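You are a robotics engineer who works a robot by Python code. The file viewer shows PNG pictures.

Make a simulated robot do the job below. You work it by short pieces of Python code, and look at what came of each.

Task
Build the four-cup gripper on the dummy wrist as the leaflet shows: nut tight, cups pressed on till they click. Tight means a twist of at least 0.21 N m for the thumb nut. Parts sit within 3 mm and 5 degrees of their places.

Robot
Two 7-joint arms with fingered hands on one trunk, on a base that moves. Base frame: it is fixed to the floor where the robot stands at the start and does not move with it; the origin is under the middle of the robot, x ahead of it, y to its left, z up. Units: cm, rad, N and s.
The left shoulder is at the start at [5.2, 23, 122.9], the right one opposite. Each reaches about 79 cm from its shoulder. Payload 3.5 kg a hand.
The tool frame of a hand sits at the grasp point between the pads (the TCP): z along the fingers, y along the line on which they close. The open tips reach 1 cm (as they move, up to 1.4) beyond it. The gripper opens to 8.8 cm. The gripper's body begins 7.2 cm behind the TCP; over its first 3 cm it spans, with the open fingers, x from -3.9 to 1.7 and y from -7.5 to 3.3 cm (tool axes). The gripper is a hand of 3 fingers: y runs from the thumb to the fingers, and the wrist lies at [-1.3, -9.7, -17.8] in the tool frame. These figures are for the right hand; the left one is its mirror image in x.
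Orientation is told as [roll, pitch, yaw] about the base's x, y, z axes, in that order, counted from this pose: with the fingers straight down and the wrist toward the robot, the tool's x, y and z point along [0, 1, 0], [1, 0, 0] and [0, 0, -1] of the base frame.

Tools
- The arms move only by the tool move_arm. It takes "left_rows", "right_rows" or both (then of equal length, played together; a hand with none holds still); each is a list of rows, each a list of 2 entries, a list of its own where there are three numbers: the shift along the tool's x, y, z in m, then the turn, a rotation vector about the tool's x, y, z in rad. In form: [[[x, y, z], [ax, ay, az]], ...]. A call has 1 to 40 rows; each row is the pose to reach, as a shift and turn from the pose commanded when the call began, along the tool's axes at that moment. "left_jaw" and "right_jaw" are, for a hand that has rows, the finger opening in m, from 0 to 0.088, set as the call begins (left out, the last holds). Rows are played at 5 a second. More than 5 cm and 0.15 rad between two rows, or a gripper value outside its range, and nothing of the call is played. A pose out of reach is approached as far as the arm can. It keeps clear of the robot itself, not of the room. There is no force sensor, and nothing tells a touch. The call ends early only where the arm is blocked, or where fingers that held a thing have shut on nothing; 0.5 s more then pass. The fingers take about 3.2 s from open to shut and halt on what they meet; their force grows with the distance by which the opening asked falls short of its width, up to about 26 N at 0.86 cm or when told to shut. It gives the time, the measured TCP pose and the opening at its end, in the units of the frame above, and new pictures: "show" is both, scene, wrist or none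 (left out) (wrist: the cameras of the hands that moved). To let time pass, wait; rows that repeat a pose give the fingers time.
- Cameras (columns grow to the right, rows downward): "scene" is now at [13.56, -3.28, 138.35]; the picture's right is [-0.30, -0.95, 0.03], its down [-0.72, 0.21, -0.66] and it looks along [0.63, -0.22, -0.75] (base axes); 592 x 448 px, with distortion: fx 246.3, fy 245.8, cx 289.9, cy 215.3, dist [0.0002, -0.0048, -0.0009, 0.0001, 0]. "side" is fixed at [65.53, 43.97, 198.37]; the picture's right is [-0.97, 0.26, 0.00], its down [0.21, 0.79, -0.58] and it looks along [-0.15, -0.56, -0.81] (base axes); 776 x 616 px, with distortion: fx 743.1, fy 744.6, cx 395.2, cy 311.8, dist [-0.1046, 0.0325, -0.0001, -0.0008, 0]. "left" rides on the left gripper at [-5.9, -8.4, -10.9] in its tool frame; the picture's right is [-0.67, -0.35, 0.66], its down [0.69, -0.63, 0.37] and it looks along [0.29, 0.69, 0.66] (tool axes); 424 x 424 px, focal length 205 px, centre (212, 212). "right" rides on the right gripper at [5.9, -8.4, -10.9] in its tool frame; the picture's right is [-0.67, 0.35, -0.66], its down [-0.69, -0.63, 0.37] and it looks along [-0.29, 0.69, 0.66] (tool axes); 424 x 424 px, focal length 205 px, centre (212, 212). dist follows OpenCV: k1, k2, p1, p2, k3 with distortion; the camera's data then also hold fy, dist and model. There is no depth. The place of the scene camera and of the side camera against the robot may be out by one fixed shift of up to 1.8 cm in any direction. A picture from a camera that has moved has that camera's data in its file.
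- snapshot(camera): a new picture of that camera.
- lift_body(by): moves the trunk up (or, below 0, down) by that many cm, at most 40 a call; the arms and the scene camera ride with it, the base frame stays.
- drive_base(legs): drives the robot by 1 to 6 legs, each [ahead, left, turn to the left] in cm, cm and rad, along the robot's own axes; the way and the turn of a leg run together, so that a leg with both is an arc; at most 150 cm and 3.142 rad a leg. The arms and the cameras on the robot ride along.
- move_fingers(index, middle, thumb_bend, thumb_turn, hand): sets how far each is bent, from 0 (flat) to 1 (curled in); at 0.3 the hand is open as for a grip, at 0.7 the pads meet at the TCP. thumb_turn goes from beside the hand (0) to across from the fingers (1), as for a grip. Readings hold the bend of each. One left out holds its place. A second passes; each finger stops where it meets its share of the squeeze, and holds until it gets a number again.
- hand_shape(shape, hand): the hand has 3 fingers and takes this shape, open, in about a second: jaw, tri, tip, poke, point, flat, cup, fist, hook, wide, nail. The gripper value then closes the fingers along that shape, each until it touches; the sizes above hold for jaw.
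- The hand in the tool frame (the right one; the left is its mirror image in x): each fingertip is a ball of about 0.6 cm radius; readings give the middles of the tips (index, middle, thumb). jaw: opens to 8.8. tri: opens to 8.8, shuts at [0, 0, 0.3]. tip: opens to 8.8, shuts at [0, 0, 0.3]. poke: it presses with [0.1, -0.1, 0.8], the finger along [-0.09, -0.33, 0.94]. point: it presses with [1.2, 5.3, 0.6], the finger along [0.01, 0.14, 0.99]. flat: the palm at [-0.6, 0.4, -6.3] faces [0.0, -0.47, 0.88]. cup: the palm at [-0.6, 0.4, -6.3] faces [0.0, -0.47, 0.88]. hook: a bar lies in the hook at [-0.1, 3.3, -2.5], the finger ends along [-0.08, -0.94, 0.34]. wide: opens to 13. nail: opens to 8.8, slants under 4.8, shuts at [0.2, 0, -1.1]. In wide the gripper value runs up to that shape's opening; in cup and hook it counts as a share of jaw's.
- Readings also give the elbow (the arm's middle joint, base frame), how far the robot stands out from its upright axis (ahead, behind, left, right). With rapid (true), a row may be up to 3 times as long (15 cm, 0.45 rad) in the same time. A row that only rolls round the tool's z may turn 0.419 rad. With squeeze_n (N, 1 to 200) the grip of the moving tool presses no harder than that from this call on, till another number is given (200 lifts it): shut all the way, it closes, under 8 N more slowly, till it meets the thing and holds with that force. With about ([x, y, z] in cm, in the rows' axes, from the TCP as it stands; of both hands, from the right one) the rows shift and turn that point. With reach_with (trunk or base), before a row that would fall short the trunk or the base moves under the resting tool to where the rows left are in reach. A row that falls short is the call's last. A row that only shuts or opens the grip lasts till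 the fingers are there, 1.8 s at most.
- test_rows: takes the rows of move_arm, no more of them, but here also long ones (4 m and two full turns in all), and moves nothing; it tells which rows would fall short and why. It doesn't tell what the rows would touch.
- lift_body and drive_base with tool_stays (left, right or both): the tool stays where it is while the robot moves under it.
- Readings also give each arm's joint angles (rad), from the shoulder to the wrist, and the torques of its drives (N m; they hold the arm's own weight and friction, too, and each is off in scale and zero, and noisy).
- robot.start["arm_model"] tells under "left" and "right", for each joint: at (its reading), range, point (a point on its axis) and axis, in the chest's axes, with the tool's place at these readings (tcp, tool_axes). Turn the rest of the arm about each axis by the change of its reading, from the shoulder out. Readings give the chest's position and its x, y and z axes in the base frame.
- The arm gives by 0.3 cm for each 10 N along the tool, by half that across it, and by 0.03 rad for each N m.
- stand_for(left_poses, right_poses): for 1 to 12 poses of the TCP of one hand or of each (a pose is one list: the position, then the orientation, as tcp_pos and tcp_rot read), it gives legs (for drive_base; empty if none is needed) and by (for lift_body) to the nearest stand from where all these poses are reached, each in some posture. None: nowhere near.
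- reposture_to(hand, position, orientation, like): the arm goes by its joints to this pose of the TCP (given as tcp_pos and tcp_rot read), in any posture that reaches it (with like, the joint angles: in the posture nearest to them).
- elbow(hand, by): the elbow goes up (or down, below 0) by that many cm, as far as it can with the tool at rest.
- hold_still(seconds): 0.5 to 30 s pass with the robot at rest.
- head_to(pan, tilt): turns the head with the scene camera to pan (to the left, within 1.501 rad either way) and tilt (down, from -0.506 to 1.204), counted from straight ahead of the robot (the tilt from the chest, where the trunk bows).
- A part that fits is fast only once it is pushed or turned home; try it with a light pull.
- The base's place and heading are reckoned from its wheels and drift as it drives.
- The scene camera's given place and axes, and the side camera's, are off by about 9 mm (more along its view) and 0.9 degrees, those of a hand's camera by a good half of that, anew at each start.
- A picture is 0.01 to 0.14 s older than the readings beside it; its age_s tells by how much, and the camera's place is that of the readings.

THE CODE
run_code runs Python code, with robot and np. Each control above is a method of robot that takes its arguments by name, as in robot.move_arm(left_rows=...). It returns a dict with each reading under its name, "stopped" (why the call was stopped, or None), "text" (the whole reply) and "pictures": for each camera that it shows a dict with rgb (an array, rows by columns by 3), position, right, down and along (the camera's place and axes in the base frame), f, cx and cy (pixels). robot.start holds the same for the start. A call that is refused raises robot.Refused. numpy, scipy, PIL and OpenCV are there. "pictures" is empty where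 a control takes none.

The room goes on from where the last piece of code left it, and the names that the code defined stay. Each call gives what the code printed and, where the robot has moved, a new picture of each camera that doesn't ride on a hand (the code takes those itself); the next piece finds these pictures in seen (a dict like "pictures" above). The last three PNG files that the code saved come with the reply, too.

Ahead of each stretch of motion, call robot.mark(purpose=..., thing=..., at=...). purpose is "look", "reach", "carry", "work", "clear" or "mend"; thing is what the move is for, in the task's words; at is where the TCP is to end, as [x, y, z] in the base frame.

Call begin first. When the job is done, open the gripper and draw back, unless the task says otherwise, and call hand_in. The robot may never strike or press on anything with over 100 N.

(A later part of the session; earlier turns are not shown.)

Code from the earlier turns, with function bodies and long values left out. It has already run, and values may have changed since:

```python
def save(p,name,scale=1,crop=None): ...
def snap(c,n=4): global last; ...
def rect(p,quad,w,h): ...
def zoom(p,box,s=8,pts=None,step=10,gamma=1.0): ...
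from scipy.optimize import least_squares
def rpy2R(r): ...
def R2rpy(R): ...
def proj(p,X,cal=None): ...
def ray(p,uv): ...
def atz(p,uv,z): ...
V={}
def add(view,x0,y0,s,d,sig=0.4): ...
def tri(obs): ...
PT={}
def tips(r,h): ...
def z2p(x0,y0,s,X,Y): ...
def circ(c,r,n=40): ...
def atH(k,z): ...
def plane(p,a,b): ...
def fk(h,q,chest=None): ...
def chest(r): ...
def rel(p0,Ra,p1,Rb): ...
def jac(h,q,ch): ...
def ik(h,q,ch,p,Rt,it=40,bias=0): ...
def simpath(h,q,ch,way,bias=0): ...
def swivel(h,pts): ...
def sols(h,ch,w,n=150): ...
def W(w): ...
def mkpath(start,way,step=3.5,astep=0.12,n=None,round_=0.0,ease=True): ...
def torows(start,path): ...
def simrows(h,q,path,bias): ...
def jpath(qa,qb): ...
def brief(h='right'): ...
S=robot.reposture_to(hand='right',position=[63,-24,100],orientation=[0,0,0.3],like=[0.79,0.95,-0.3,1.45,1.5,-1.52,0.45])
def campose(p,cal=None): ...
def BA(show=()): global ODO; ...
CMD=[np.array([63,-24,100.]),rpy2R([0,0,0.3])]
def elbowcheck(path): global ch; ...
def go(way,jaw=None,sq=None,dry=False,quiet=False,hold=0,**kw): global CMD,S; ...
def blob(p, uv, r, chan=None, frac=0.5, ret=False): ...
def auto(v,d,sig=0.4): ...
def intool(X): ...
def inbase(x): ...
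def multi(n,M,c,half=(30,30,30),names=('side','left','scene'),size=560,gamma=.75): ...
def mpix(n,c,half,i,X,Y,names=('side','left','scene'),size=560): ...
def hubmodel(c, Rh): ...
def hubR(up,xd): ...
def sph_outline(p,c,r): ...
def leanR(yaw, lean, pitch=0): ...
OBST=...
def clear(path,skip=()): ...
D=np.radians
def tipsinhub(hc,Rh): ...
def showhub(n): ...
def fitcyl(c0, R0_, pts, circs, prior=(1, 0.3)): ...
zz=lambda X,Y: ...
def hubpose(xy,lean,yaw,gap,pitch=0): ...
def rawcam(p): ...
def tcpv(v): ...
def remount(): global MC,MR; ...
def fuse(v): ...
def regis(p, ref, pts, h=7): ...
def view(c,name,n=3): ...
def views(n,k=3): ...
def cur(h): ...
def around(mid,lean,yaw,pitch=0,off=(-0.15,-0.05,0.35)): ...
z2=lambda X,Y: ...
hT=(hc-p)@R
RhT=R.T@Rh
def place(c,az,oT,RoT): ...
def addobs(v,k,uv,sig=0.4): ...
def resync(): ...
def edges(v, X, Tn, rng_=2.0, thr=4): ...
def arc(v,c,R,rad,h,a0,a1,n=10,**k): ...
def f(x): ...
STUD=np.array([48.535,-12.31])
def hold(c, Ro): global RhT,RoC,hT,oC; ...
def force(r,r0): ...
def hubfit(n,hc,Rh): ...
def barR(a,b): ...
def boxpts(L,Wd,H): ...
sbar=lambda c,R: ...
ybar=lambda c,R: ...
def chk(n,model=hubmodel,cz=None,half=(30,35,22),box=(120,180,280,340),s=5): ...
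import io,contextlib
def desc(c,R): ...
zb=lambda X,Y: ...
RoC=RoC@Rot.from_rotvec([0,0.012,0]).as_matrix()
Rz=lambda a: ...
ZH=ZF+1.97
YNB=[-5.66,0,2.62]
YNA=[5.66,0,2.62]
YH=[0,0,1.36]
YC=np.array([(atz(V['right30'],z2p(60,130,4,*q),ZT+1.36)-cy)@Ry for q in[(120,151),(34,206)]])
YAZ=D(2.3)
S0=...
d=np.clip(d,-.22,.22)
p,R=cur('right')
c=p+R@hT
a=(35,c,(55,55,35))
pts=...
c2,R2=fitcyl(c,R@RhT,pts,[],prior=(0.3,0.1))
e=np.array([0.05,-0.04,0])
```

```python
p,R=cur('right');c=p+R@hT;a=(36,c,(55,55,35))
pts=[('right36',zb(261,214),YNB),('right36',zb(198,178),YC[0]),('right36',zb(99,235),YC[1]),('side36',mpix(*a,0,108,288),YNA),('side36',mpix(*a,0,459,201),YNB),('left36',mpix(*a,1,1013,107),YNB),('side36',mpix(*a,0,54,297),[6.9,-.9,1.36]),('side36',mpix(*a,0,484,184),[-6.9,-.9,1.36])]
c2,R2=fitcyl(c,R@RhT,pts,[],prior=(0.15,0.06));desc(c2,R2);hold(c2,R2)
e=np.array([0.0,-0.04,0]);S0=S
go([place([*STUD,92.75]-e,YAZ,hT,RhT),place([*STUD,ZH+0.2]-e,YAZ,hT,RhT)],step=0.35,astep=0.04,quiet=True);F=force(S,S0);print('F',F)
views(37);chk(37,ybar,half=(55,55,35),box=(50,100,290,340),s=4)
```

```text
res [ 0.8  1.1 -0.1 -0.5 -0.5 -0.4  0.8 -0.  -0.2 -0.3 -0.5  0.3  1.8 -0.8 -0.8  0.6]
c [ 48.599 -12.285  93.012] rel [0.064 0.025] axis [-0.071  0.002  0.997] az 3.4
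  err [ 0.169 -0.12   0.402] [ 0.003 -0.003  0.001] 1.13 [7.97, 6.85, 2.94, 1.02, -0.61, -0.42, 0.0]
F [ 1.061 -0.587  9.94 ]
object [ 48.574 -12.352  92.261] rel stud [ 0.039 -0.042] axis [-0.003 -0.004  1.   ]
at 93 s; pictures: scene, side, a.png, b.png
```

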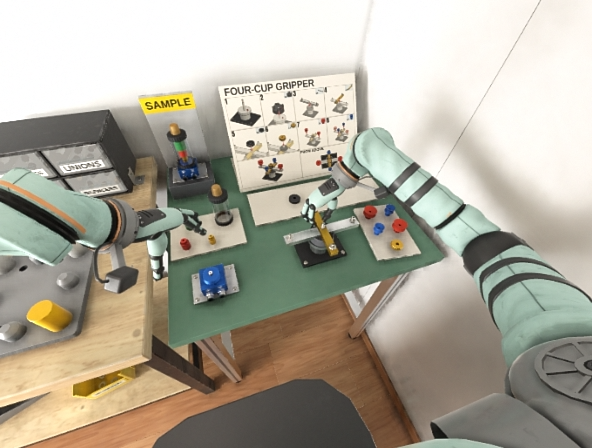

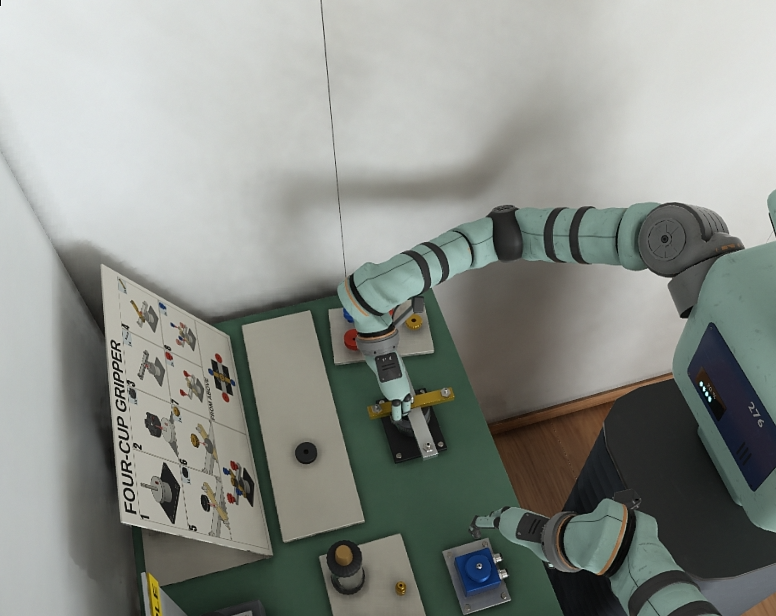

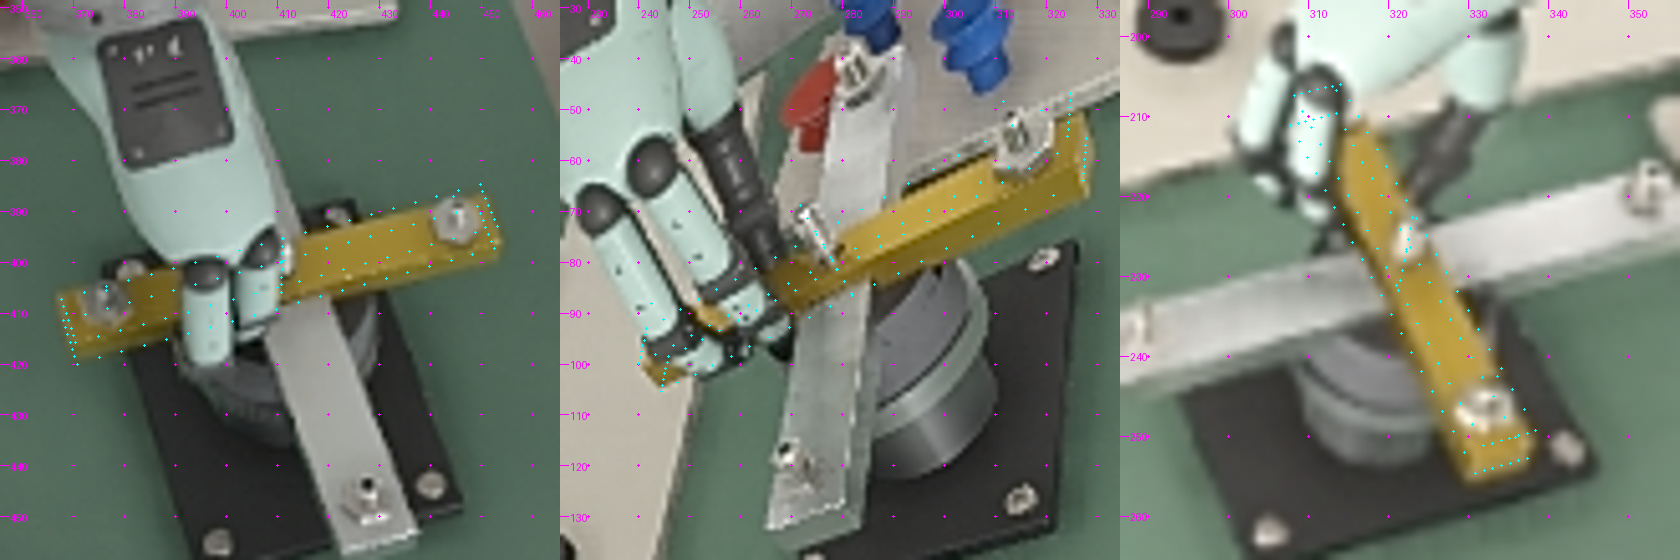

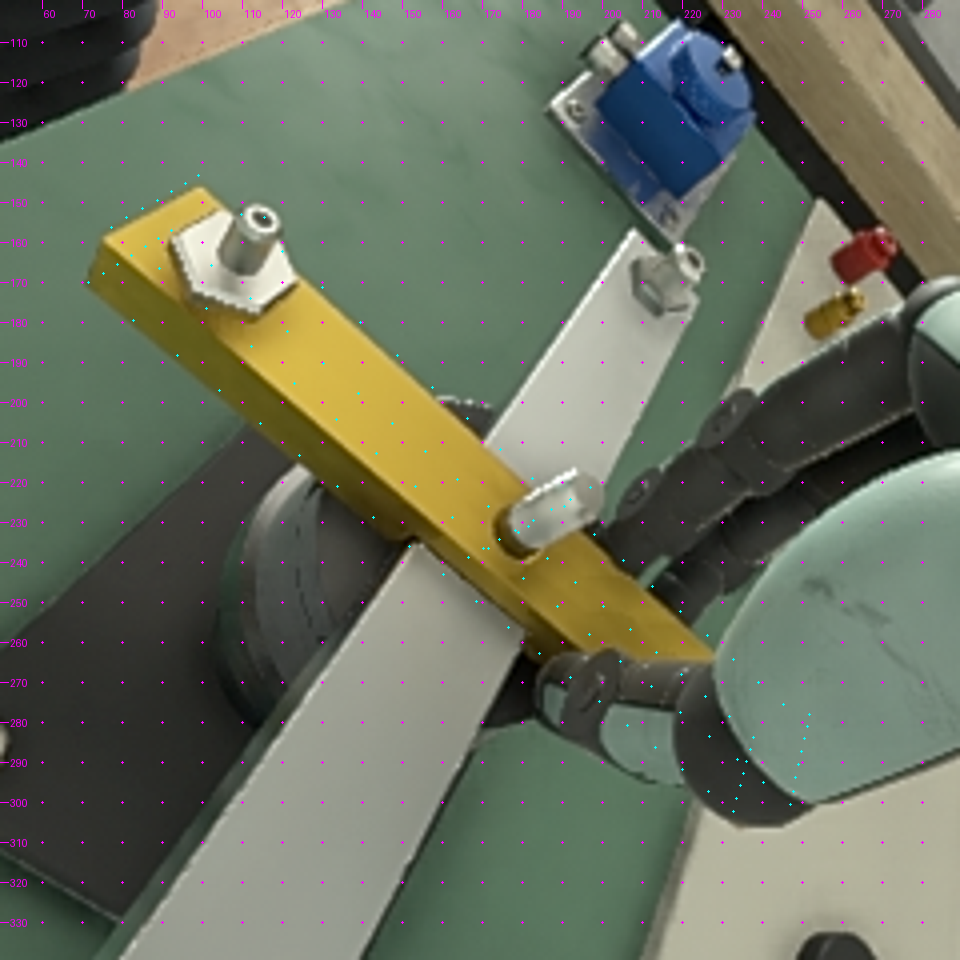

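```python
robot.mark(purpose="clear",thing="short yellow bar",at=list(CMD[0]+[0,0,.45]))
go([(CMD[0]+[0.05,0,.42],CMD[1])],n=1,hold=2,jaw=3.2,quiet=True);print('F',force(S,S0))
views(38);hold(np.r_[STUD,ZH],Rz(YAZ));chk(38,ybar,half=(55,55,35),box=(50,100,290,340),s=4)
```

```text
err [-0.051  0.03   0.062] [ 0.001 -0.001  0.001] 2.99 [10.77, 8.01, 6.05, 2.45, 0.2, 0.25, 0.04]
F [ 0.988 -0.071  0.536]
object [ 48.535 -12.31   91.72 ] rel stud [0. 0.] axis [-0. -0.  1.]
at 94 s; pictures: scene, side, a.png, b.png
```

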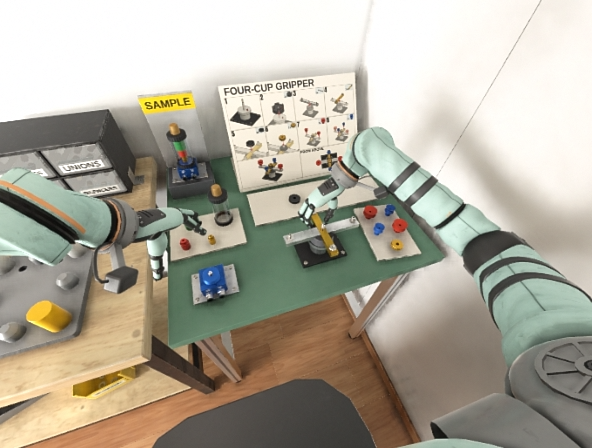

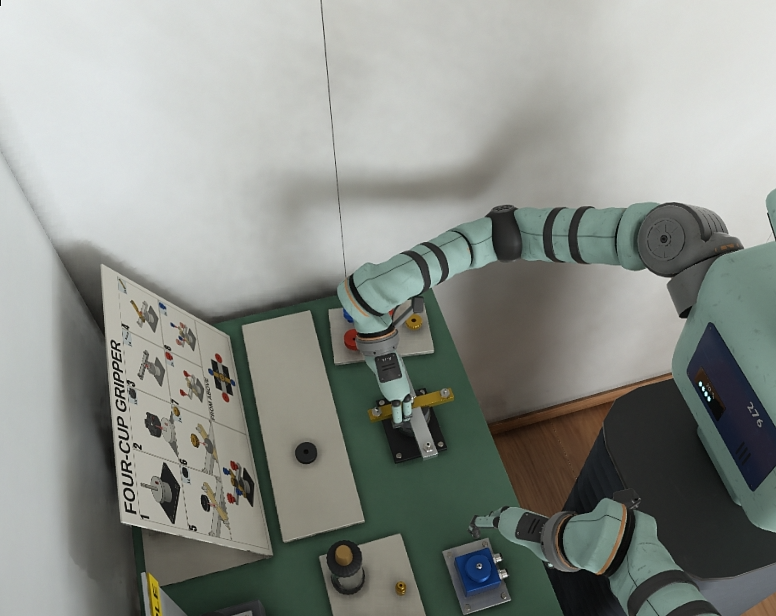

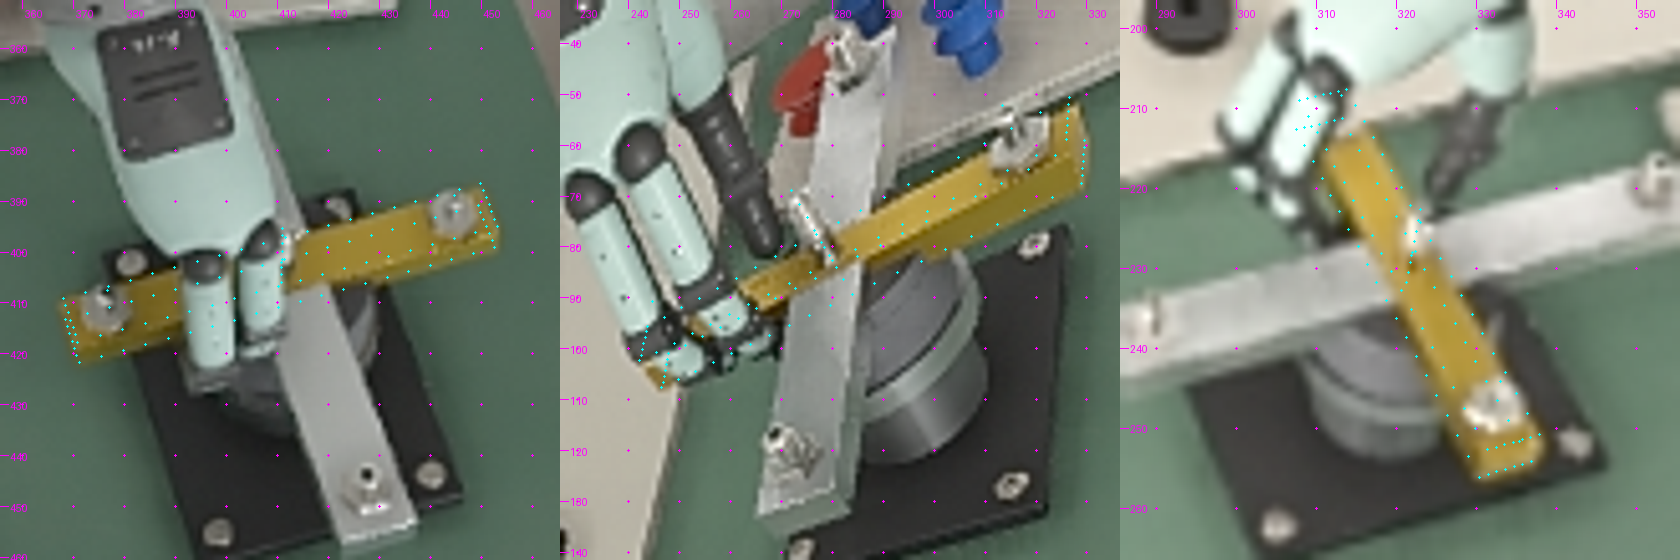

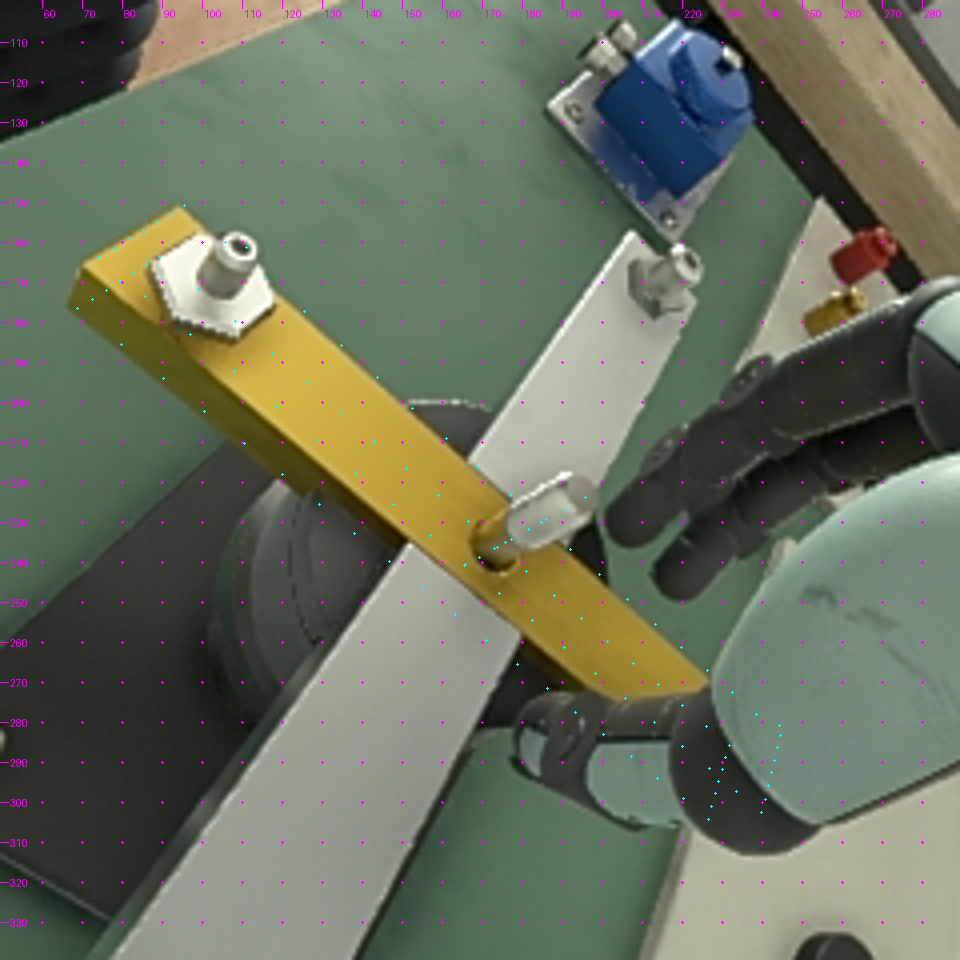

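```python
for k in['sA','sB','yA','yB']: OBST.pop(k)
OBST.update(sA=(48.9,-20.5,94.4,1.2),sB=(48.15,-4.1,94.4,1.2),yA=(54.2,-12.1,94.4,1.2),yB=(42.9,-12.5,94.4,1.2))
BA(['wa','nut','R1','R2','B1','B2','t1a','t2a','s1','s2','s3','s4']);resync()
print(np.mean([PT[k] for k in['s1','s2','s3','s4']],0))
cw=np.r_[PT['wa'][:2],PT['wa'][2]-1.0];yaw=0.9;Rg=rpy2R([0,0,yaw]);g=cw-Rg@[-0.15,-0.05,0]+[0,0,1.0]
way=[[*(CMD[0]+[0.2,0,3.6]),1.55],[56,-11.6,97.3,1.3],[64.5,-11.3,94,1.0],[g[0],g[1],89.7,yaw]]
go(way,dry=True,round_=.7)
robot.mark(purpose="reach",thing="washer",at=list(g))
go(way,jaw=5.2,round_=.7,step=3)
views(39)
wash=lambda c,R:c+np.r_[circ([0,0,0],1.75,24),circ([0,0,1],1.75,24),[[0,0,1]]]@R.T
zoom(V['right39'],(130,180,270,320),6,proj(V['right39'],np.r_[wash(cw,np.eye(3)),tips(S,'right')]),gamma=.6).save('b.png')
multi(39,np.r_[sbar(np.r_[STUD,ZH],Rz(D(-87.3))),ybar(np.r_[STUD,ZH],Rz(YAZ))],[*STUD,92],(62,55,42)).save('a.png')
```

```text
scene [ 1.567  0.137 -0.959 -0.003 -0.009 -0.006] [0.187 0.194 0.154 0.003 0.003 0.002]
side [-0.123 -0.863  1.182  0.001 -0.005 -0.   ] [0.32  0.299 0.203 0.002 0.003 0.002]
left [ 0.025  0.38   0.589 -0.005 -0.007  0.012] [0.067 0.066 0.103 0.002 0.002 0.002]
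right [ 0.143 -0.282  0.46  -0.009  0.003  0.004] [0.052 0.046 0.084 0.002 0.002 0.002]
odo [ 0.002 -0.115 -0.   ] cost 54.123036860494224 535
B1 [ 48.189 -29.038  88.25 ] [0.093 0.079 0.102] [0.0, 0.0, 0.1, 0.1]
B2 [ 53.457 -35.67   88.251] [0.1   0.086 0.102] [0.1, 0.2, 0.2, 0.2]
R1 [ 54.141 -29.718  88.223] [0.077 0.061 0.085] [0.1, 0.1, 0.0, 0.1, 0.2, 0.2, 0.2]
R2 [ 47.53  -35.018  88.217] [0.091 0.085 0.087] [0.0, 0.1, 0.1, 0.2, 0.2]
nut [ 42.697 -31.514  87.365] [0.088 0.088 0.104] [0.2, 0.1, 0.2, 0.2, 0.1]
s1 [ 52.299 -17.283  86.007] [0.081 0.062 0.076] [0.1, 0.3, 0.1, 0.2]
s2 [ 45.078 -17.489  86.005] [0.075 0.062 0.074] [0.2, 0.1, 0.1, 0.2, 0.2, 0.1, 0.1]
s3 [44.783 -7.291 86.006] [0.073 0.059 0.073] [0.3, 0.1, 0.2, 0.0, 0.1, 0.1, 0.4]
s4 [52.005 -7.087 86.013] [0.075 0.058 0.074] [0.1, 0.2, 0.1, 0.2, 0.1, 0.2]
t1a [ 73.294 -39.656  85.689] [0.103 0.072 0.076] [0.2, 0.2, 0.1, 0.1, 0.3, 0.3, 0.3]
t2a [ 58.422 -27.207  85.676] [0.078 0.058 0.075] [0.4, 0.2, 0.6, 0.2, 0.5, 0.4, 0.4, 0.5]
wa [ 66.529 -11.294  86.75 ] [0.077 0.044 0.079] [0.1, 0.4, 0.2, 0.2, 0.2, 0.3, 0.1, 0.2, 0.2, 0.3]
[ 48.541 -12.288  86.008]
elbow y min -32.9 (worst -36.1) wrist y -21.8 elbow z 106.2 swivel end 48 err 0.000 q [ 0.93  0.6  -0.42  1.01  1.61 -1.39 -0.32]
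9 every row is in reach
stopped None | t 97.1 pos [66.7, -11.12, 89.57] rot [-0.002, 0.004, 0.9] open 5.12 tips [[0.47, 3.22, 0.28], [-0.9, 3.15, 0.25], [0.02, -3.19, 0.32]]
  q [0.935, 0.602, -0.422, 1.016, 1.611, -1.395, -0.309] tau [13.91, 7.53, 4.72, 3.47, 0.02, 0.32, 0.04] elbow [33.06, -24.51, 106.51] chest [3.9, 11.14, 120.12] out [67.6, 25.1, 45.8, 43.1]
  !! right joints allow a turn about the tool's z of: [2.443, -0.349]
  err [ 0.257  0.042 -0.13 ] [-0.004  0.001  0.   ] 5.12
at 97 s; pictures: scene, side, b.png, a.png
```

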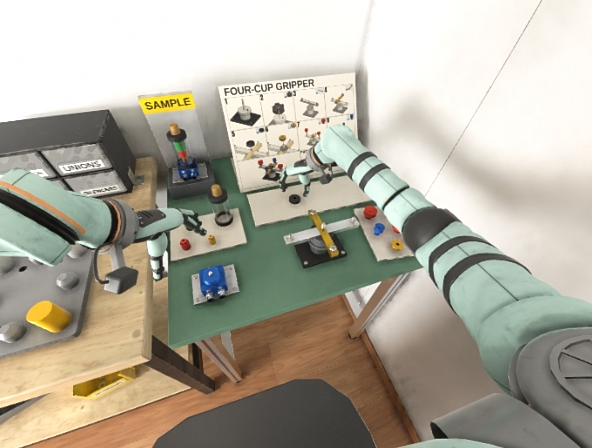

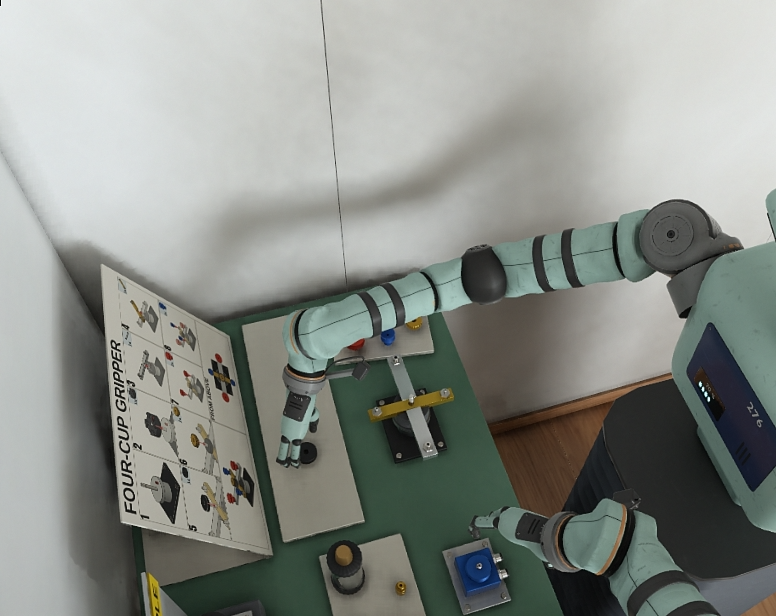

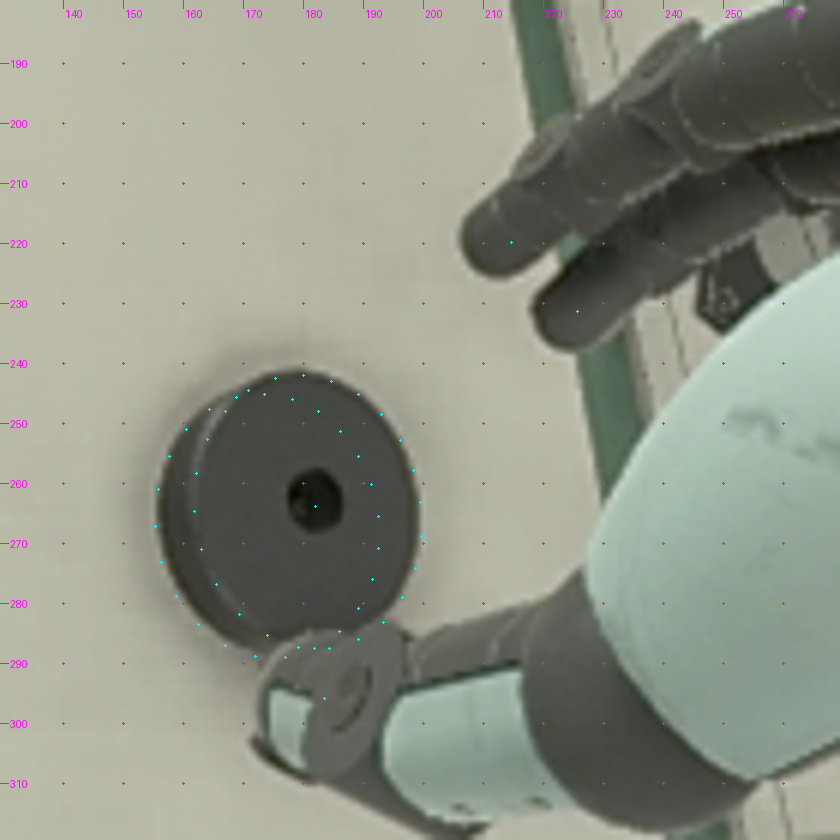

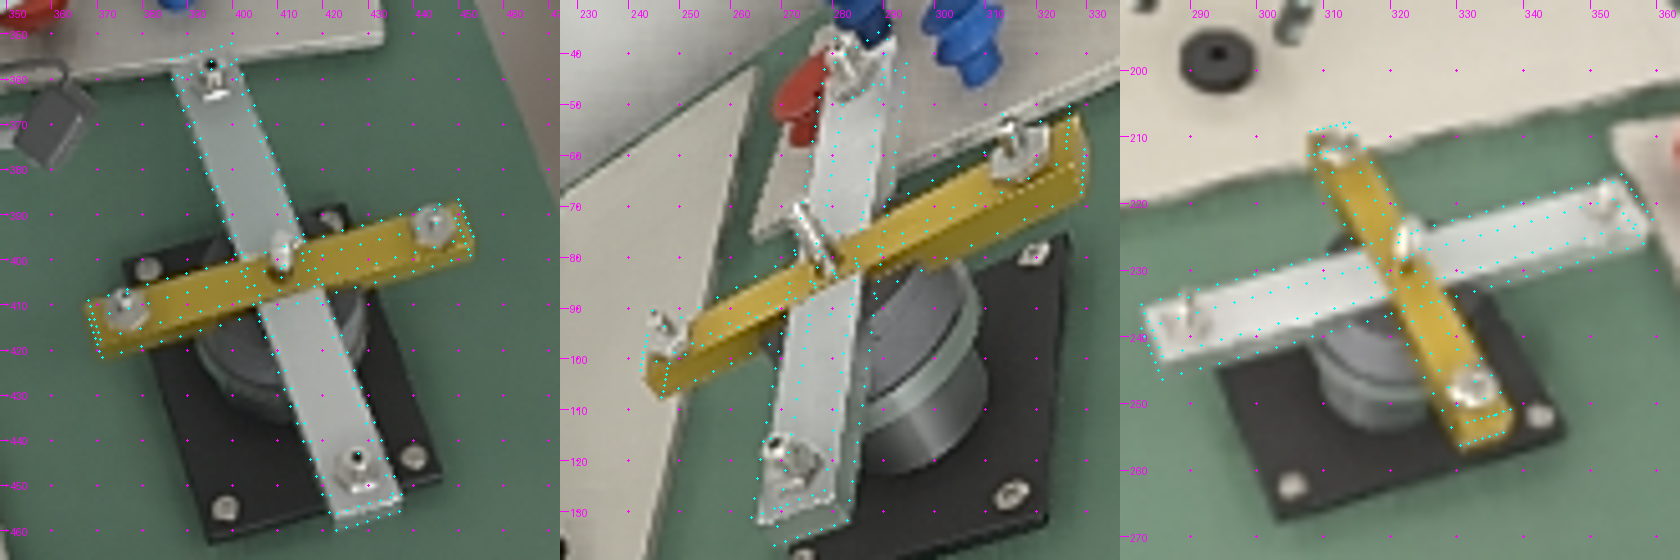

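```python
cw=np.r_[(atz(V['right39'],blob(V['right39'],proj(V['right39'],PT['wa']),9),PT['wa'][2])[:2]+PT['wa'][:2])/2,cw[2]];g=cw-Rg@[-0.15,-0.05,0]+[0,0,1.0];print(cw)
S0=S
go([[g[0]-0.15,g[1],86.78,yaw]],step=1.0,quiet=True);print('F',force(S,S0),'in tool',intool(cw))
go([tuple(CMD)],jaw=2.5,sq=6)
view('right','right40');hold(cw,np.eye(3));T=tips(S,'right')-cw;print('tips r',np.hypot(T[:,0],T[:,1]),'h',T[:,2])
robot.mark(purpose="carry",thing="washer",at=[*STUD,94.1])
if 2.9<S['right_opening']<3.8: go([(CMD[0]+[0,0,1.2],CMD[1])],n=3,quiet=True)
views(41);chk(41,wash,half=(28,25,18),box=(150,190,270,310),s=7)
```

```text
[ 66.531 -11.255  85.75 ]
  err [0.035 0.223 0.1  ] [-0.003 -0.     0.   ] 5.12 [12.69, 6.86, 4.12, 3.06, -0.07, 0.03, 0.03]
F [ 0.96  -0.062  1.919] in tool [-0.376 -0.151  1.131]
stopped None | t 99.2 pos [66.32, -10.9, 86.86] rot [-0.002, 0.002, 0.9] open 3.28 tips [[0.57, 2.22, 0.41], [-1.02, 2.35, 0.24], [0.17, -2.13, 0.18]]
  q [0.909, 0.571, -0.422, 0.97, 1.581, -1.335, -0.375] tau [12.83, 7.03, 4.12, 3.22, -0.03, 0.05, 0.06] elbow [33.01, -24.04, 105.12] chest [3.89, 11.15, 120.12] out [67.2, 25.1, 45.8, 42.4]
  !! right joints allow a turn about the tool's z of: [2.443, -0.349]
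  err [0.025 0.223 0.08 ] [-0.003 -0.     0.   ] 3.28 
tips r [2.552 2.576 2.06 ] h [0.694 0.867 0.933]
  err [ 0.015 -0.177 -0.09 ] [-0.004  0.001  0.   ] 3.22 [14.72, 6.87, 4.79, 3.11, 0.14, 0.24, -0.01]
object [ 66.441 -11.594  86.706] rel stud [17.906  0.716] axis [0.001 0.002 1.   ]
at 100 s; pictures: scene, side, a.png, b.png
```

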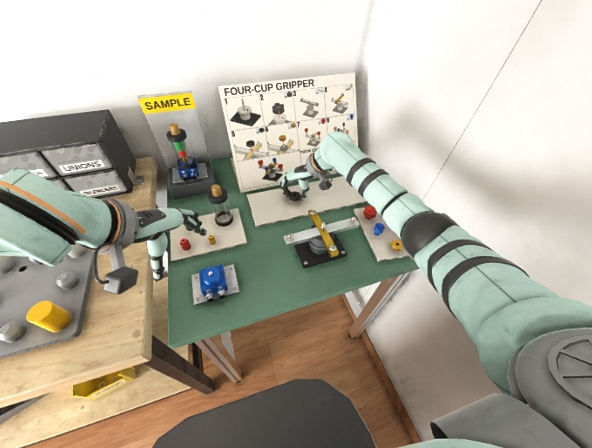

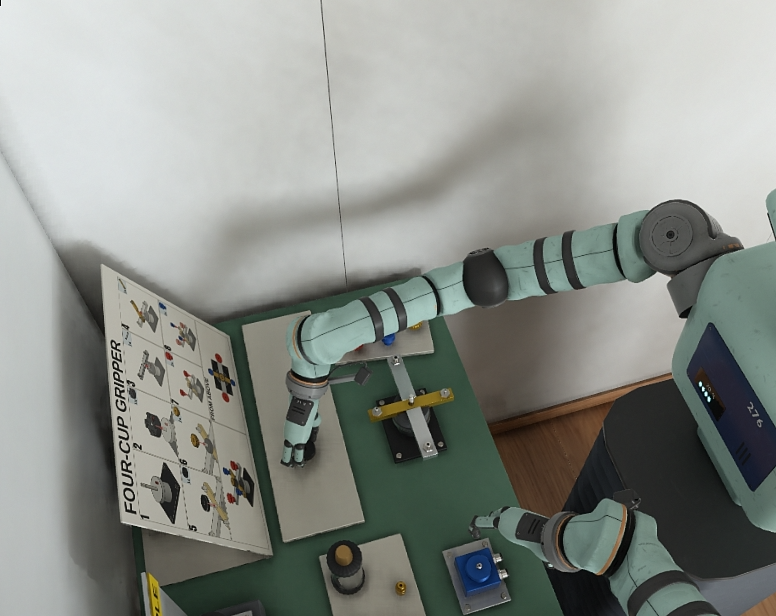

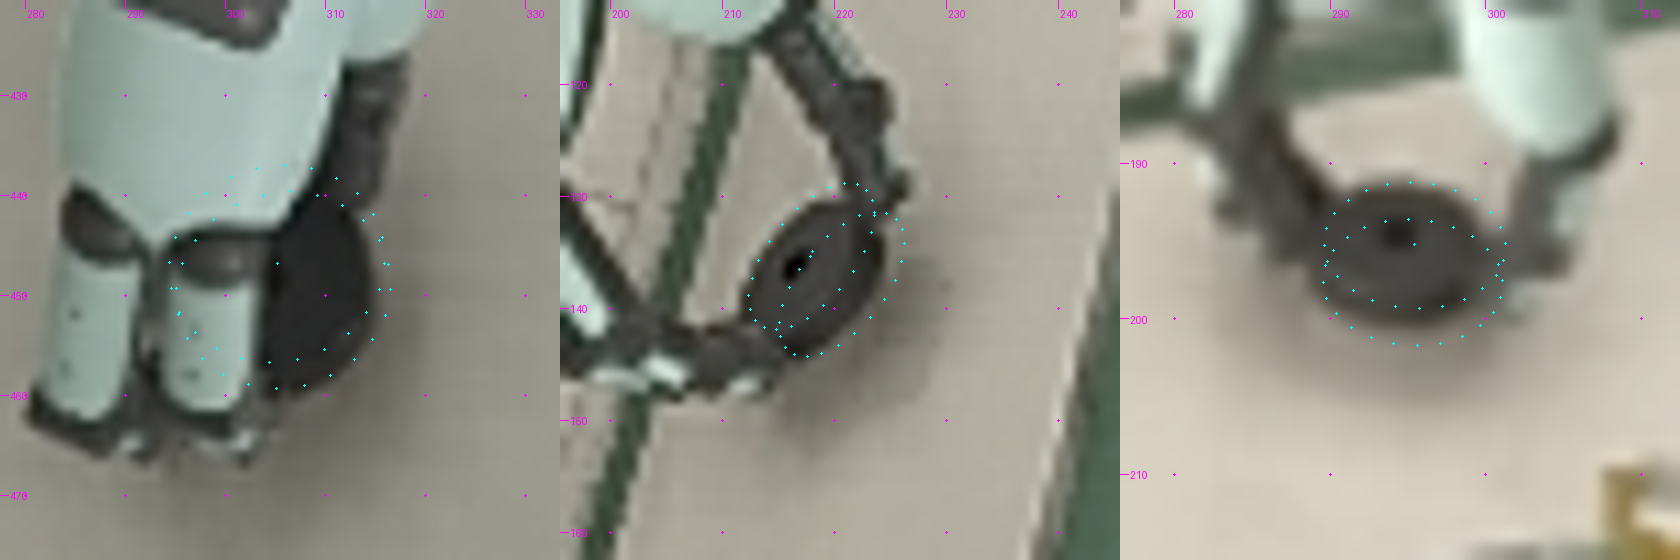

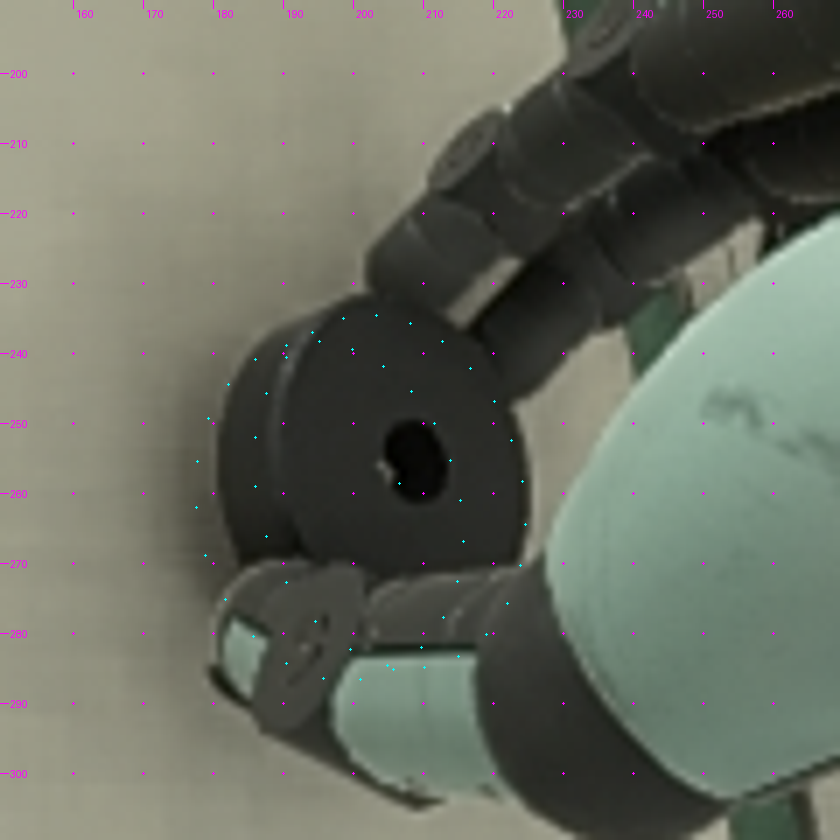

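```python
zw=lambda X,Y:z2p(150,190,7,X,Y)
print(blob(V['right40'],zw(415,461),9),blob(V['right41'],zw(415,461),9))
def quiet(f,*a,**k):
    with contextlib.redirect_stdout(io.StringIO()): return f(*a,**k)
p,R=cur('right');c=p+R@hT;a=(41,c,(28,25,18))
pts=[('right41',zw(413,462),[0,0,1]),('left41',blob(V['left41'],mpix(*a,1,796,267),3),[0,0,1]),('scene41',blob(V['scene41'],mpix(*a,2,1394,232),3),[0,0,1])]*2
E=[('right41',zw(*q),1.68,1.0) for q in[(370,292),(466,330),(512,405),(530,490),(525,550),(283,375),(273,440),(284,500)]]+[('right41',zw(*q),1.7,0.03) for q in[(265,338),(228,400),(216,480),(228,545)]]
c2,R2=fitcyl(c,R@RhT,pts,E,prior=(0.5,0.3));desc(c2,R2);hold(c2,R2);T=(tips(S,'right')-c2)@R2;print('tips r',np.hypot(T[:,0],T[:,1]),'h',T[:,2])
chk(41,wash,half=(28,25,18),box=(150,190,270,310),s=7)
```

```text
[209.095 254.644] [208.983 255.446]
res [-0.2 -0.5  0.4 -0.3  0.3  0.4 -0.2 -0.5  0.4 -0.3  0.3  0.4  0.7  0.2 -0.4 -0.2  0.4  0.3  0.2 -0.2  0.3 -0.4 -0.1  0.4]
c [ 66.529 -11.335  86.842] rel [17.994  0.975] axis [ 0.    -0.034  0.999] az 1.6
tips r [2.127 2.336 2.166] h [0.622 0.721 0.939]
object [ 66.529 -11.335  86.842] rel stud [17.994  0.975] axis [ 0.    -0.034  0.999]
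at 100 s; pictures: a.png, b.png
```

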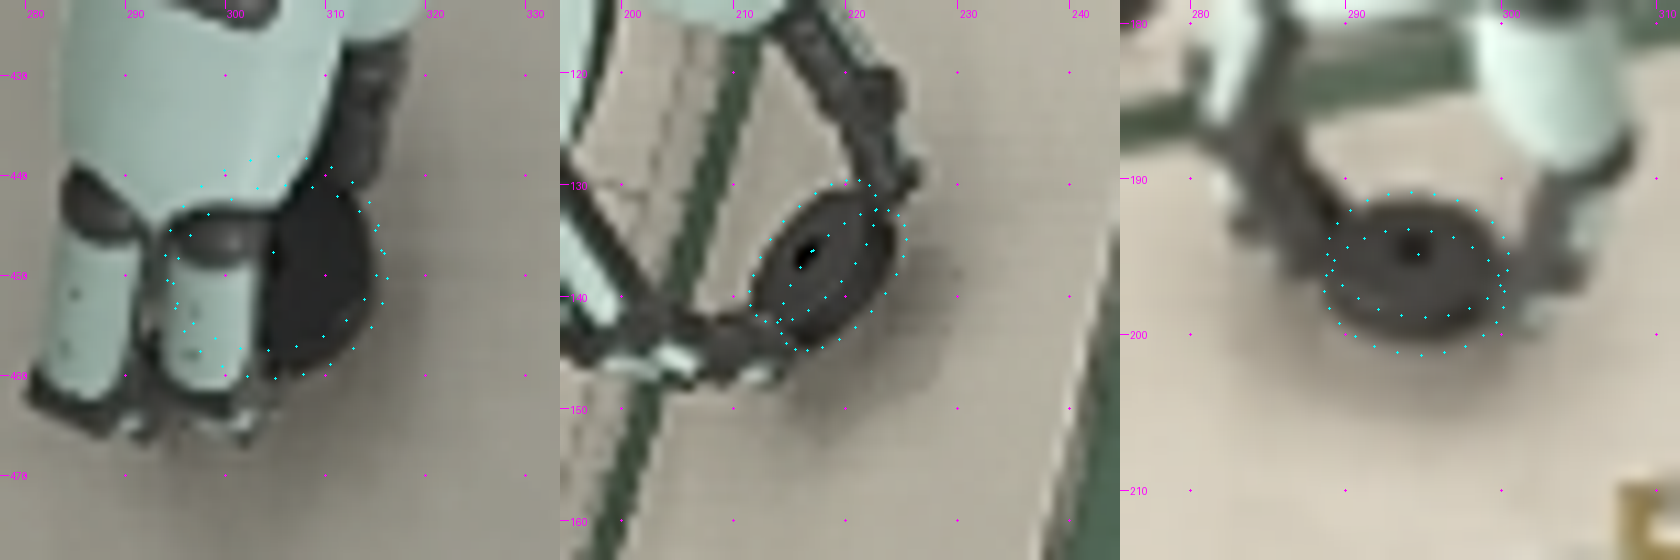

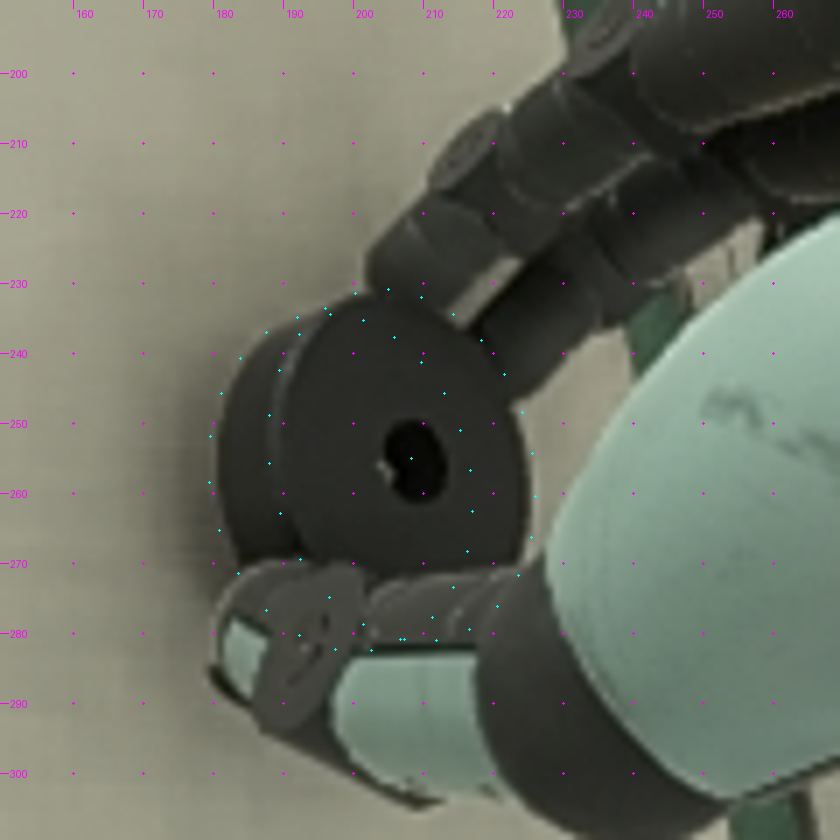

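```python
WAZ=-0.2
way=[place([65.5,-11.4,90.5],0,hT,RhT),place([58,-11.9,96.7],-0.1,hT,RhT),place([51,-12.2,97.0],WAZ,hT,RhT),place([*STUD,96.2],WAZ,hT,RhT)]
o=elbowcheck(mkpath(tuple(CMD),way))
go(way,step=2,round_=1)
views(42);chk(42,wash,half=(28,30,20),box=(150,190,270,310),s=7)
def tophole(n,c,rs=(('right',9),('left',4),('scene',3),('side',4))):
    o=[(v+str(n),blob(V[v+str(n)],proj(V[v+str(n)],c),r)) for v,r in rs]
    s=least_squares(lambda x:np.concatenate([proj(V[v],x)-u for v,u in o]),tri(o));print('hole',s.x,'rel',s.x[:2]-STUD,'vs model',s.x-c,'res',np.round(s.fun,1),o[0][1]);return s.x
p,R=cur('right');h=tophole(42,p+R@(hT+RhT[:,2]),(('right',9),('left',4),('scene',3)))
```

```text
elbow y min -37.1 (worst -39.6) wrist y -19.1 elbow z 105.9 swivel end 65 err 0.000 q [ 0.52  1.05 -0.35  2.11  1.56 -1.52  0.6 ]
stopped None | t 103.6 pos [48.33, -12.18, 97.14] rot [-0.024, 0.03, 0.675] open 2.98 tips [[0.47, 2.11, 0.35], [-0.94, 2.23, 0.41], [0.01, -2.23, 0.32]]
  q [0.529, 1.061, -0.349, 2.121, 1.564, -1.525, 0.607] tau [7.93, 8.34, 6.54, 1.31, -0.11, 0.31, 0.02] elbow [21.31, -37.42, 107.61] chest [3.73, 11.08, 120.21] out [49.5, 25.1, 45.7, 56.2]
  !! right joints allow a turn about the tool's z of: [1.396, -1.92]
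  err [ 0.02  -0.077 -0.067] [-0.001 -0.002  0.002] 2.98 
object [ 48.535 -12.427  96.217] rel stud [-0.    -0.117] axis [-0.002  0.     1.   ]
hole [ 48.602 -12.506  97.132] rel [ 0.067 -0.196] vs model [ 0.07  -0.08  -0.085] res [-0.1  0.  -0.3 -0.   0.1  0.2] [208.644 256.097]
at 104 s; pictures: scene, side, a.png, b.png
```

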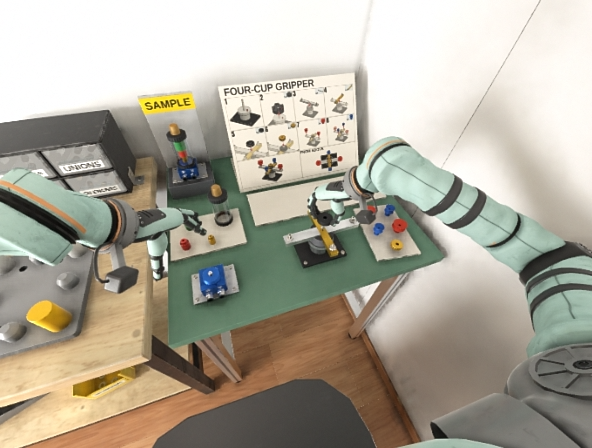

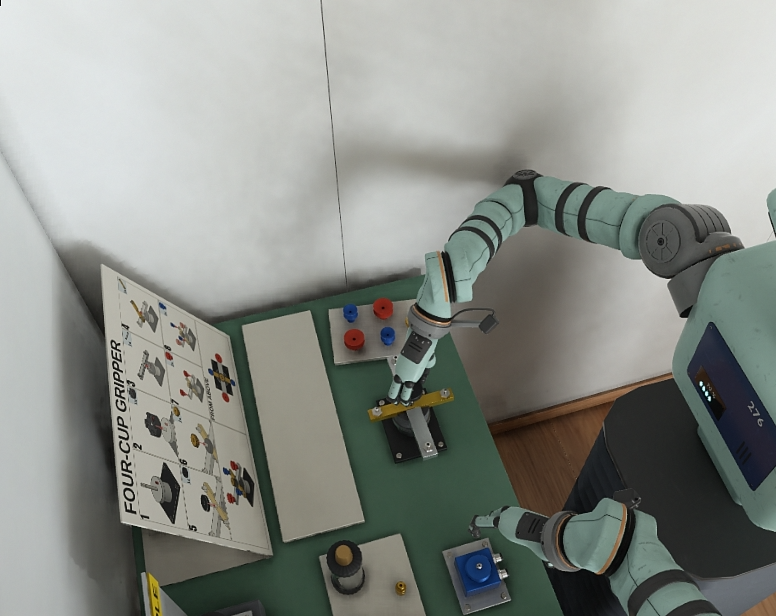

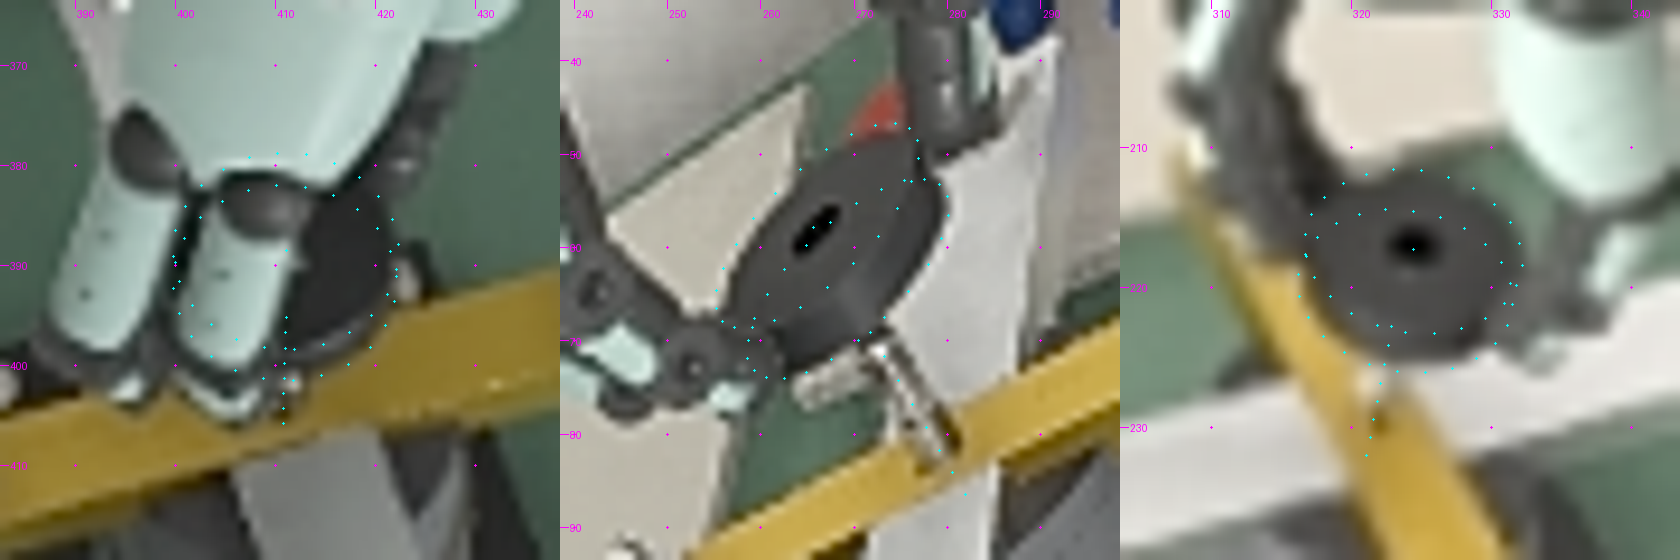

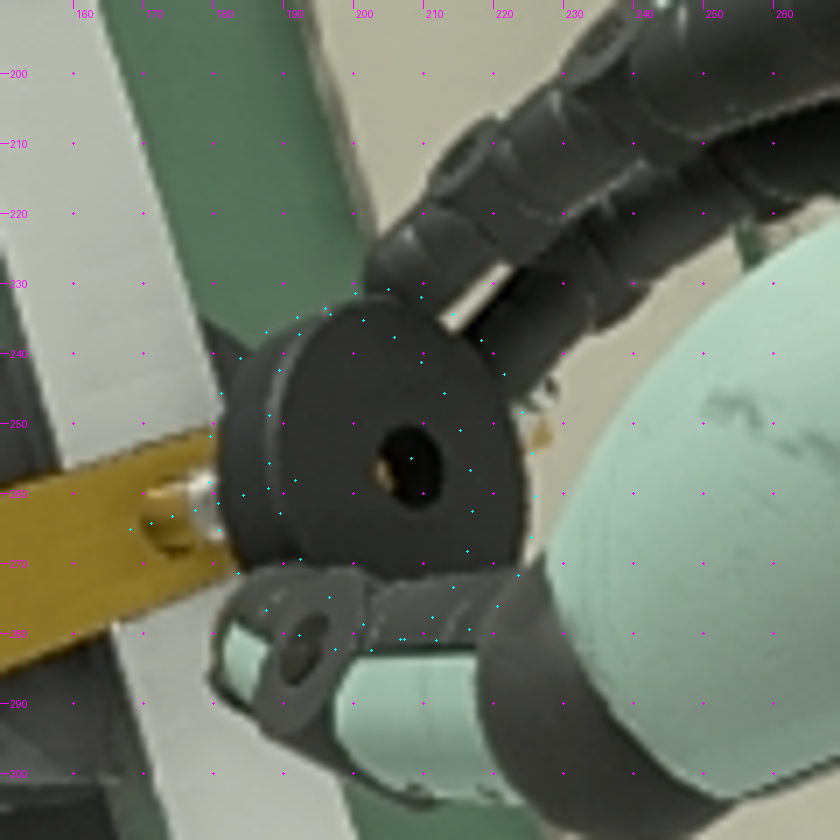

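```python
S0=S
def nudge(d,n=2,**k): go([(CMD[0]+np.array(d),CMD[1])],n=n,quiet=True,**k);print('F',force(S,S0))
nudge([-0.06,0.15,-0.62])
views(43);p,R=cur('right');h=tophole(43,p+R@(hT+RhT[:,2]),(('right',9),('left',4),('scene',3)))
if np.linalg.norm(h[:2]-STUD)<0.13:
    nudge([*(0.7*(STUD-h[:2])),-0.65],3)
    views(44);p,R=cur('right');h=tophole(44,p+R@(hT+RhT[:,2]),(('right',9),('left',4),('scene',3)));chk(44,wash,half=(28,30,20),box=(150,190,270,310),s=7)
else: chk(43,wash,half=(28,30,20),box=(150,190,270,310),s=7)
```

```text
err [ 0.11  -0.197 -0.067] [0.001 0.001 0.002] 2.98 [8.25, 8.16, 6.41, 1.74, -0.21, 0.3, 0.04]
F [-0.344 -0.021 -0.044]
hole [ 48.712 -12.42   96.364] rel [ 0.177 -0.11 ] vs model [ 0.128 -0.081 -0.145] res [ 0.  -0.  -0.1 -0.   0.1  0.2] [208.615 256.1  ]
object [ 48.584 -12.338  95.509] rel stud [ 0.049 -0.028] axis [ 0.    -0.001  1.   ]
at 104 s; pictures: scene, side, a.png, b.png
```

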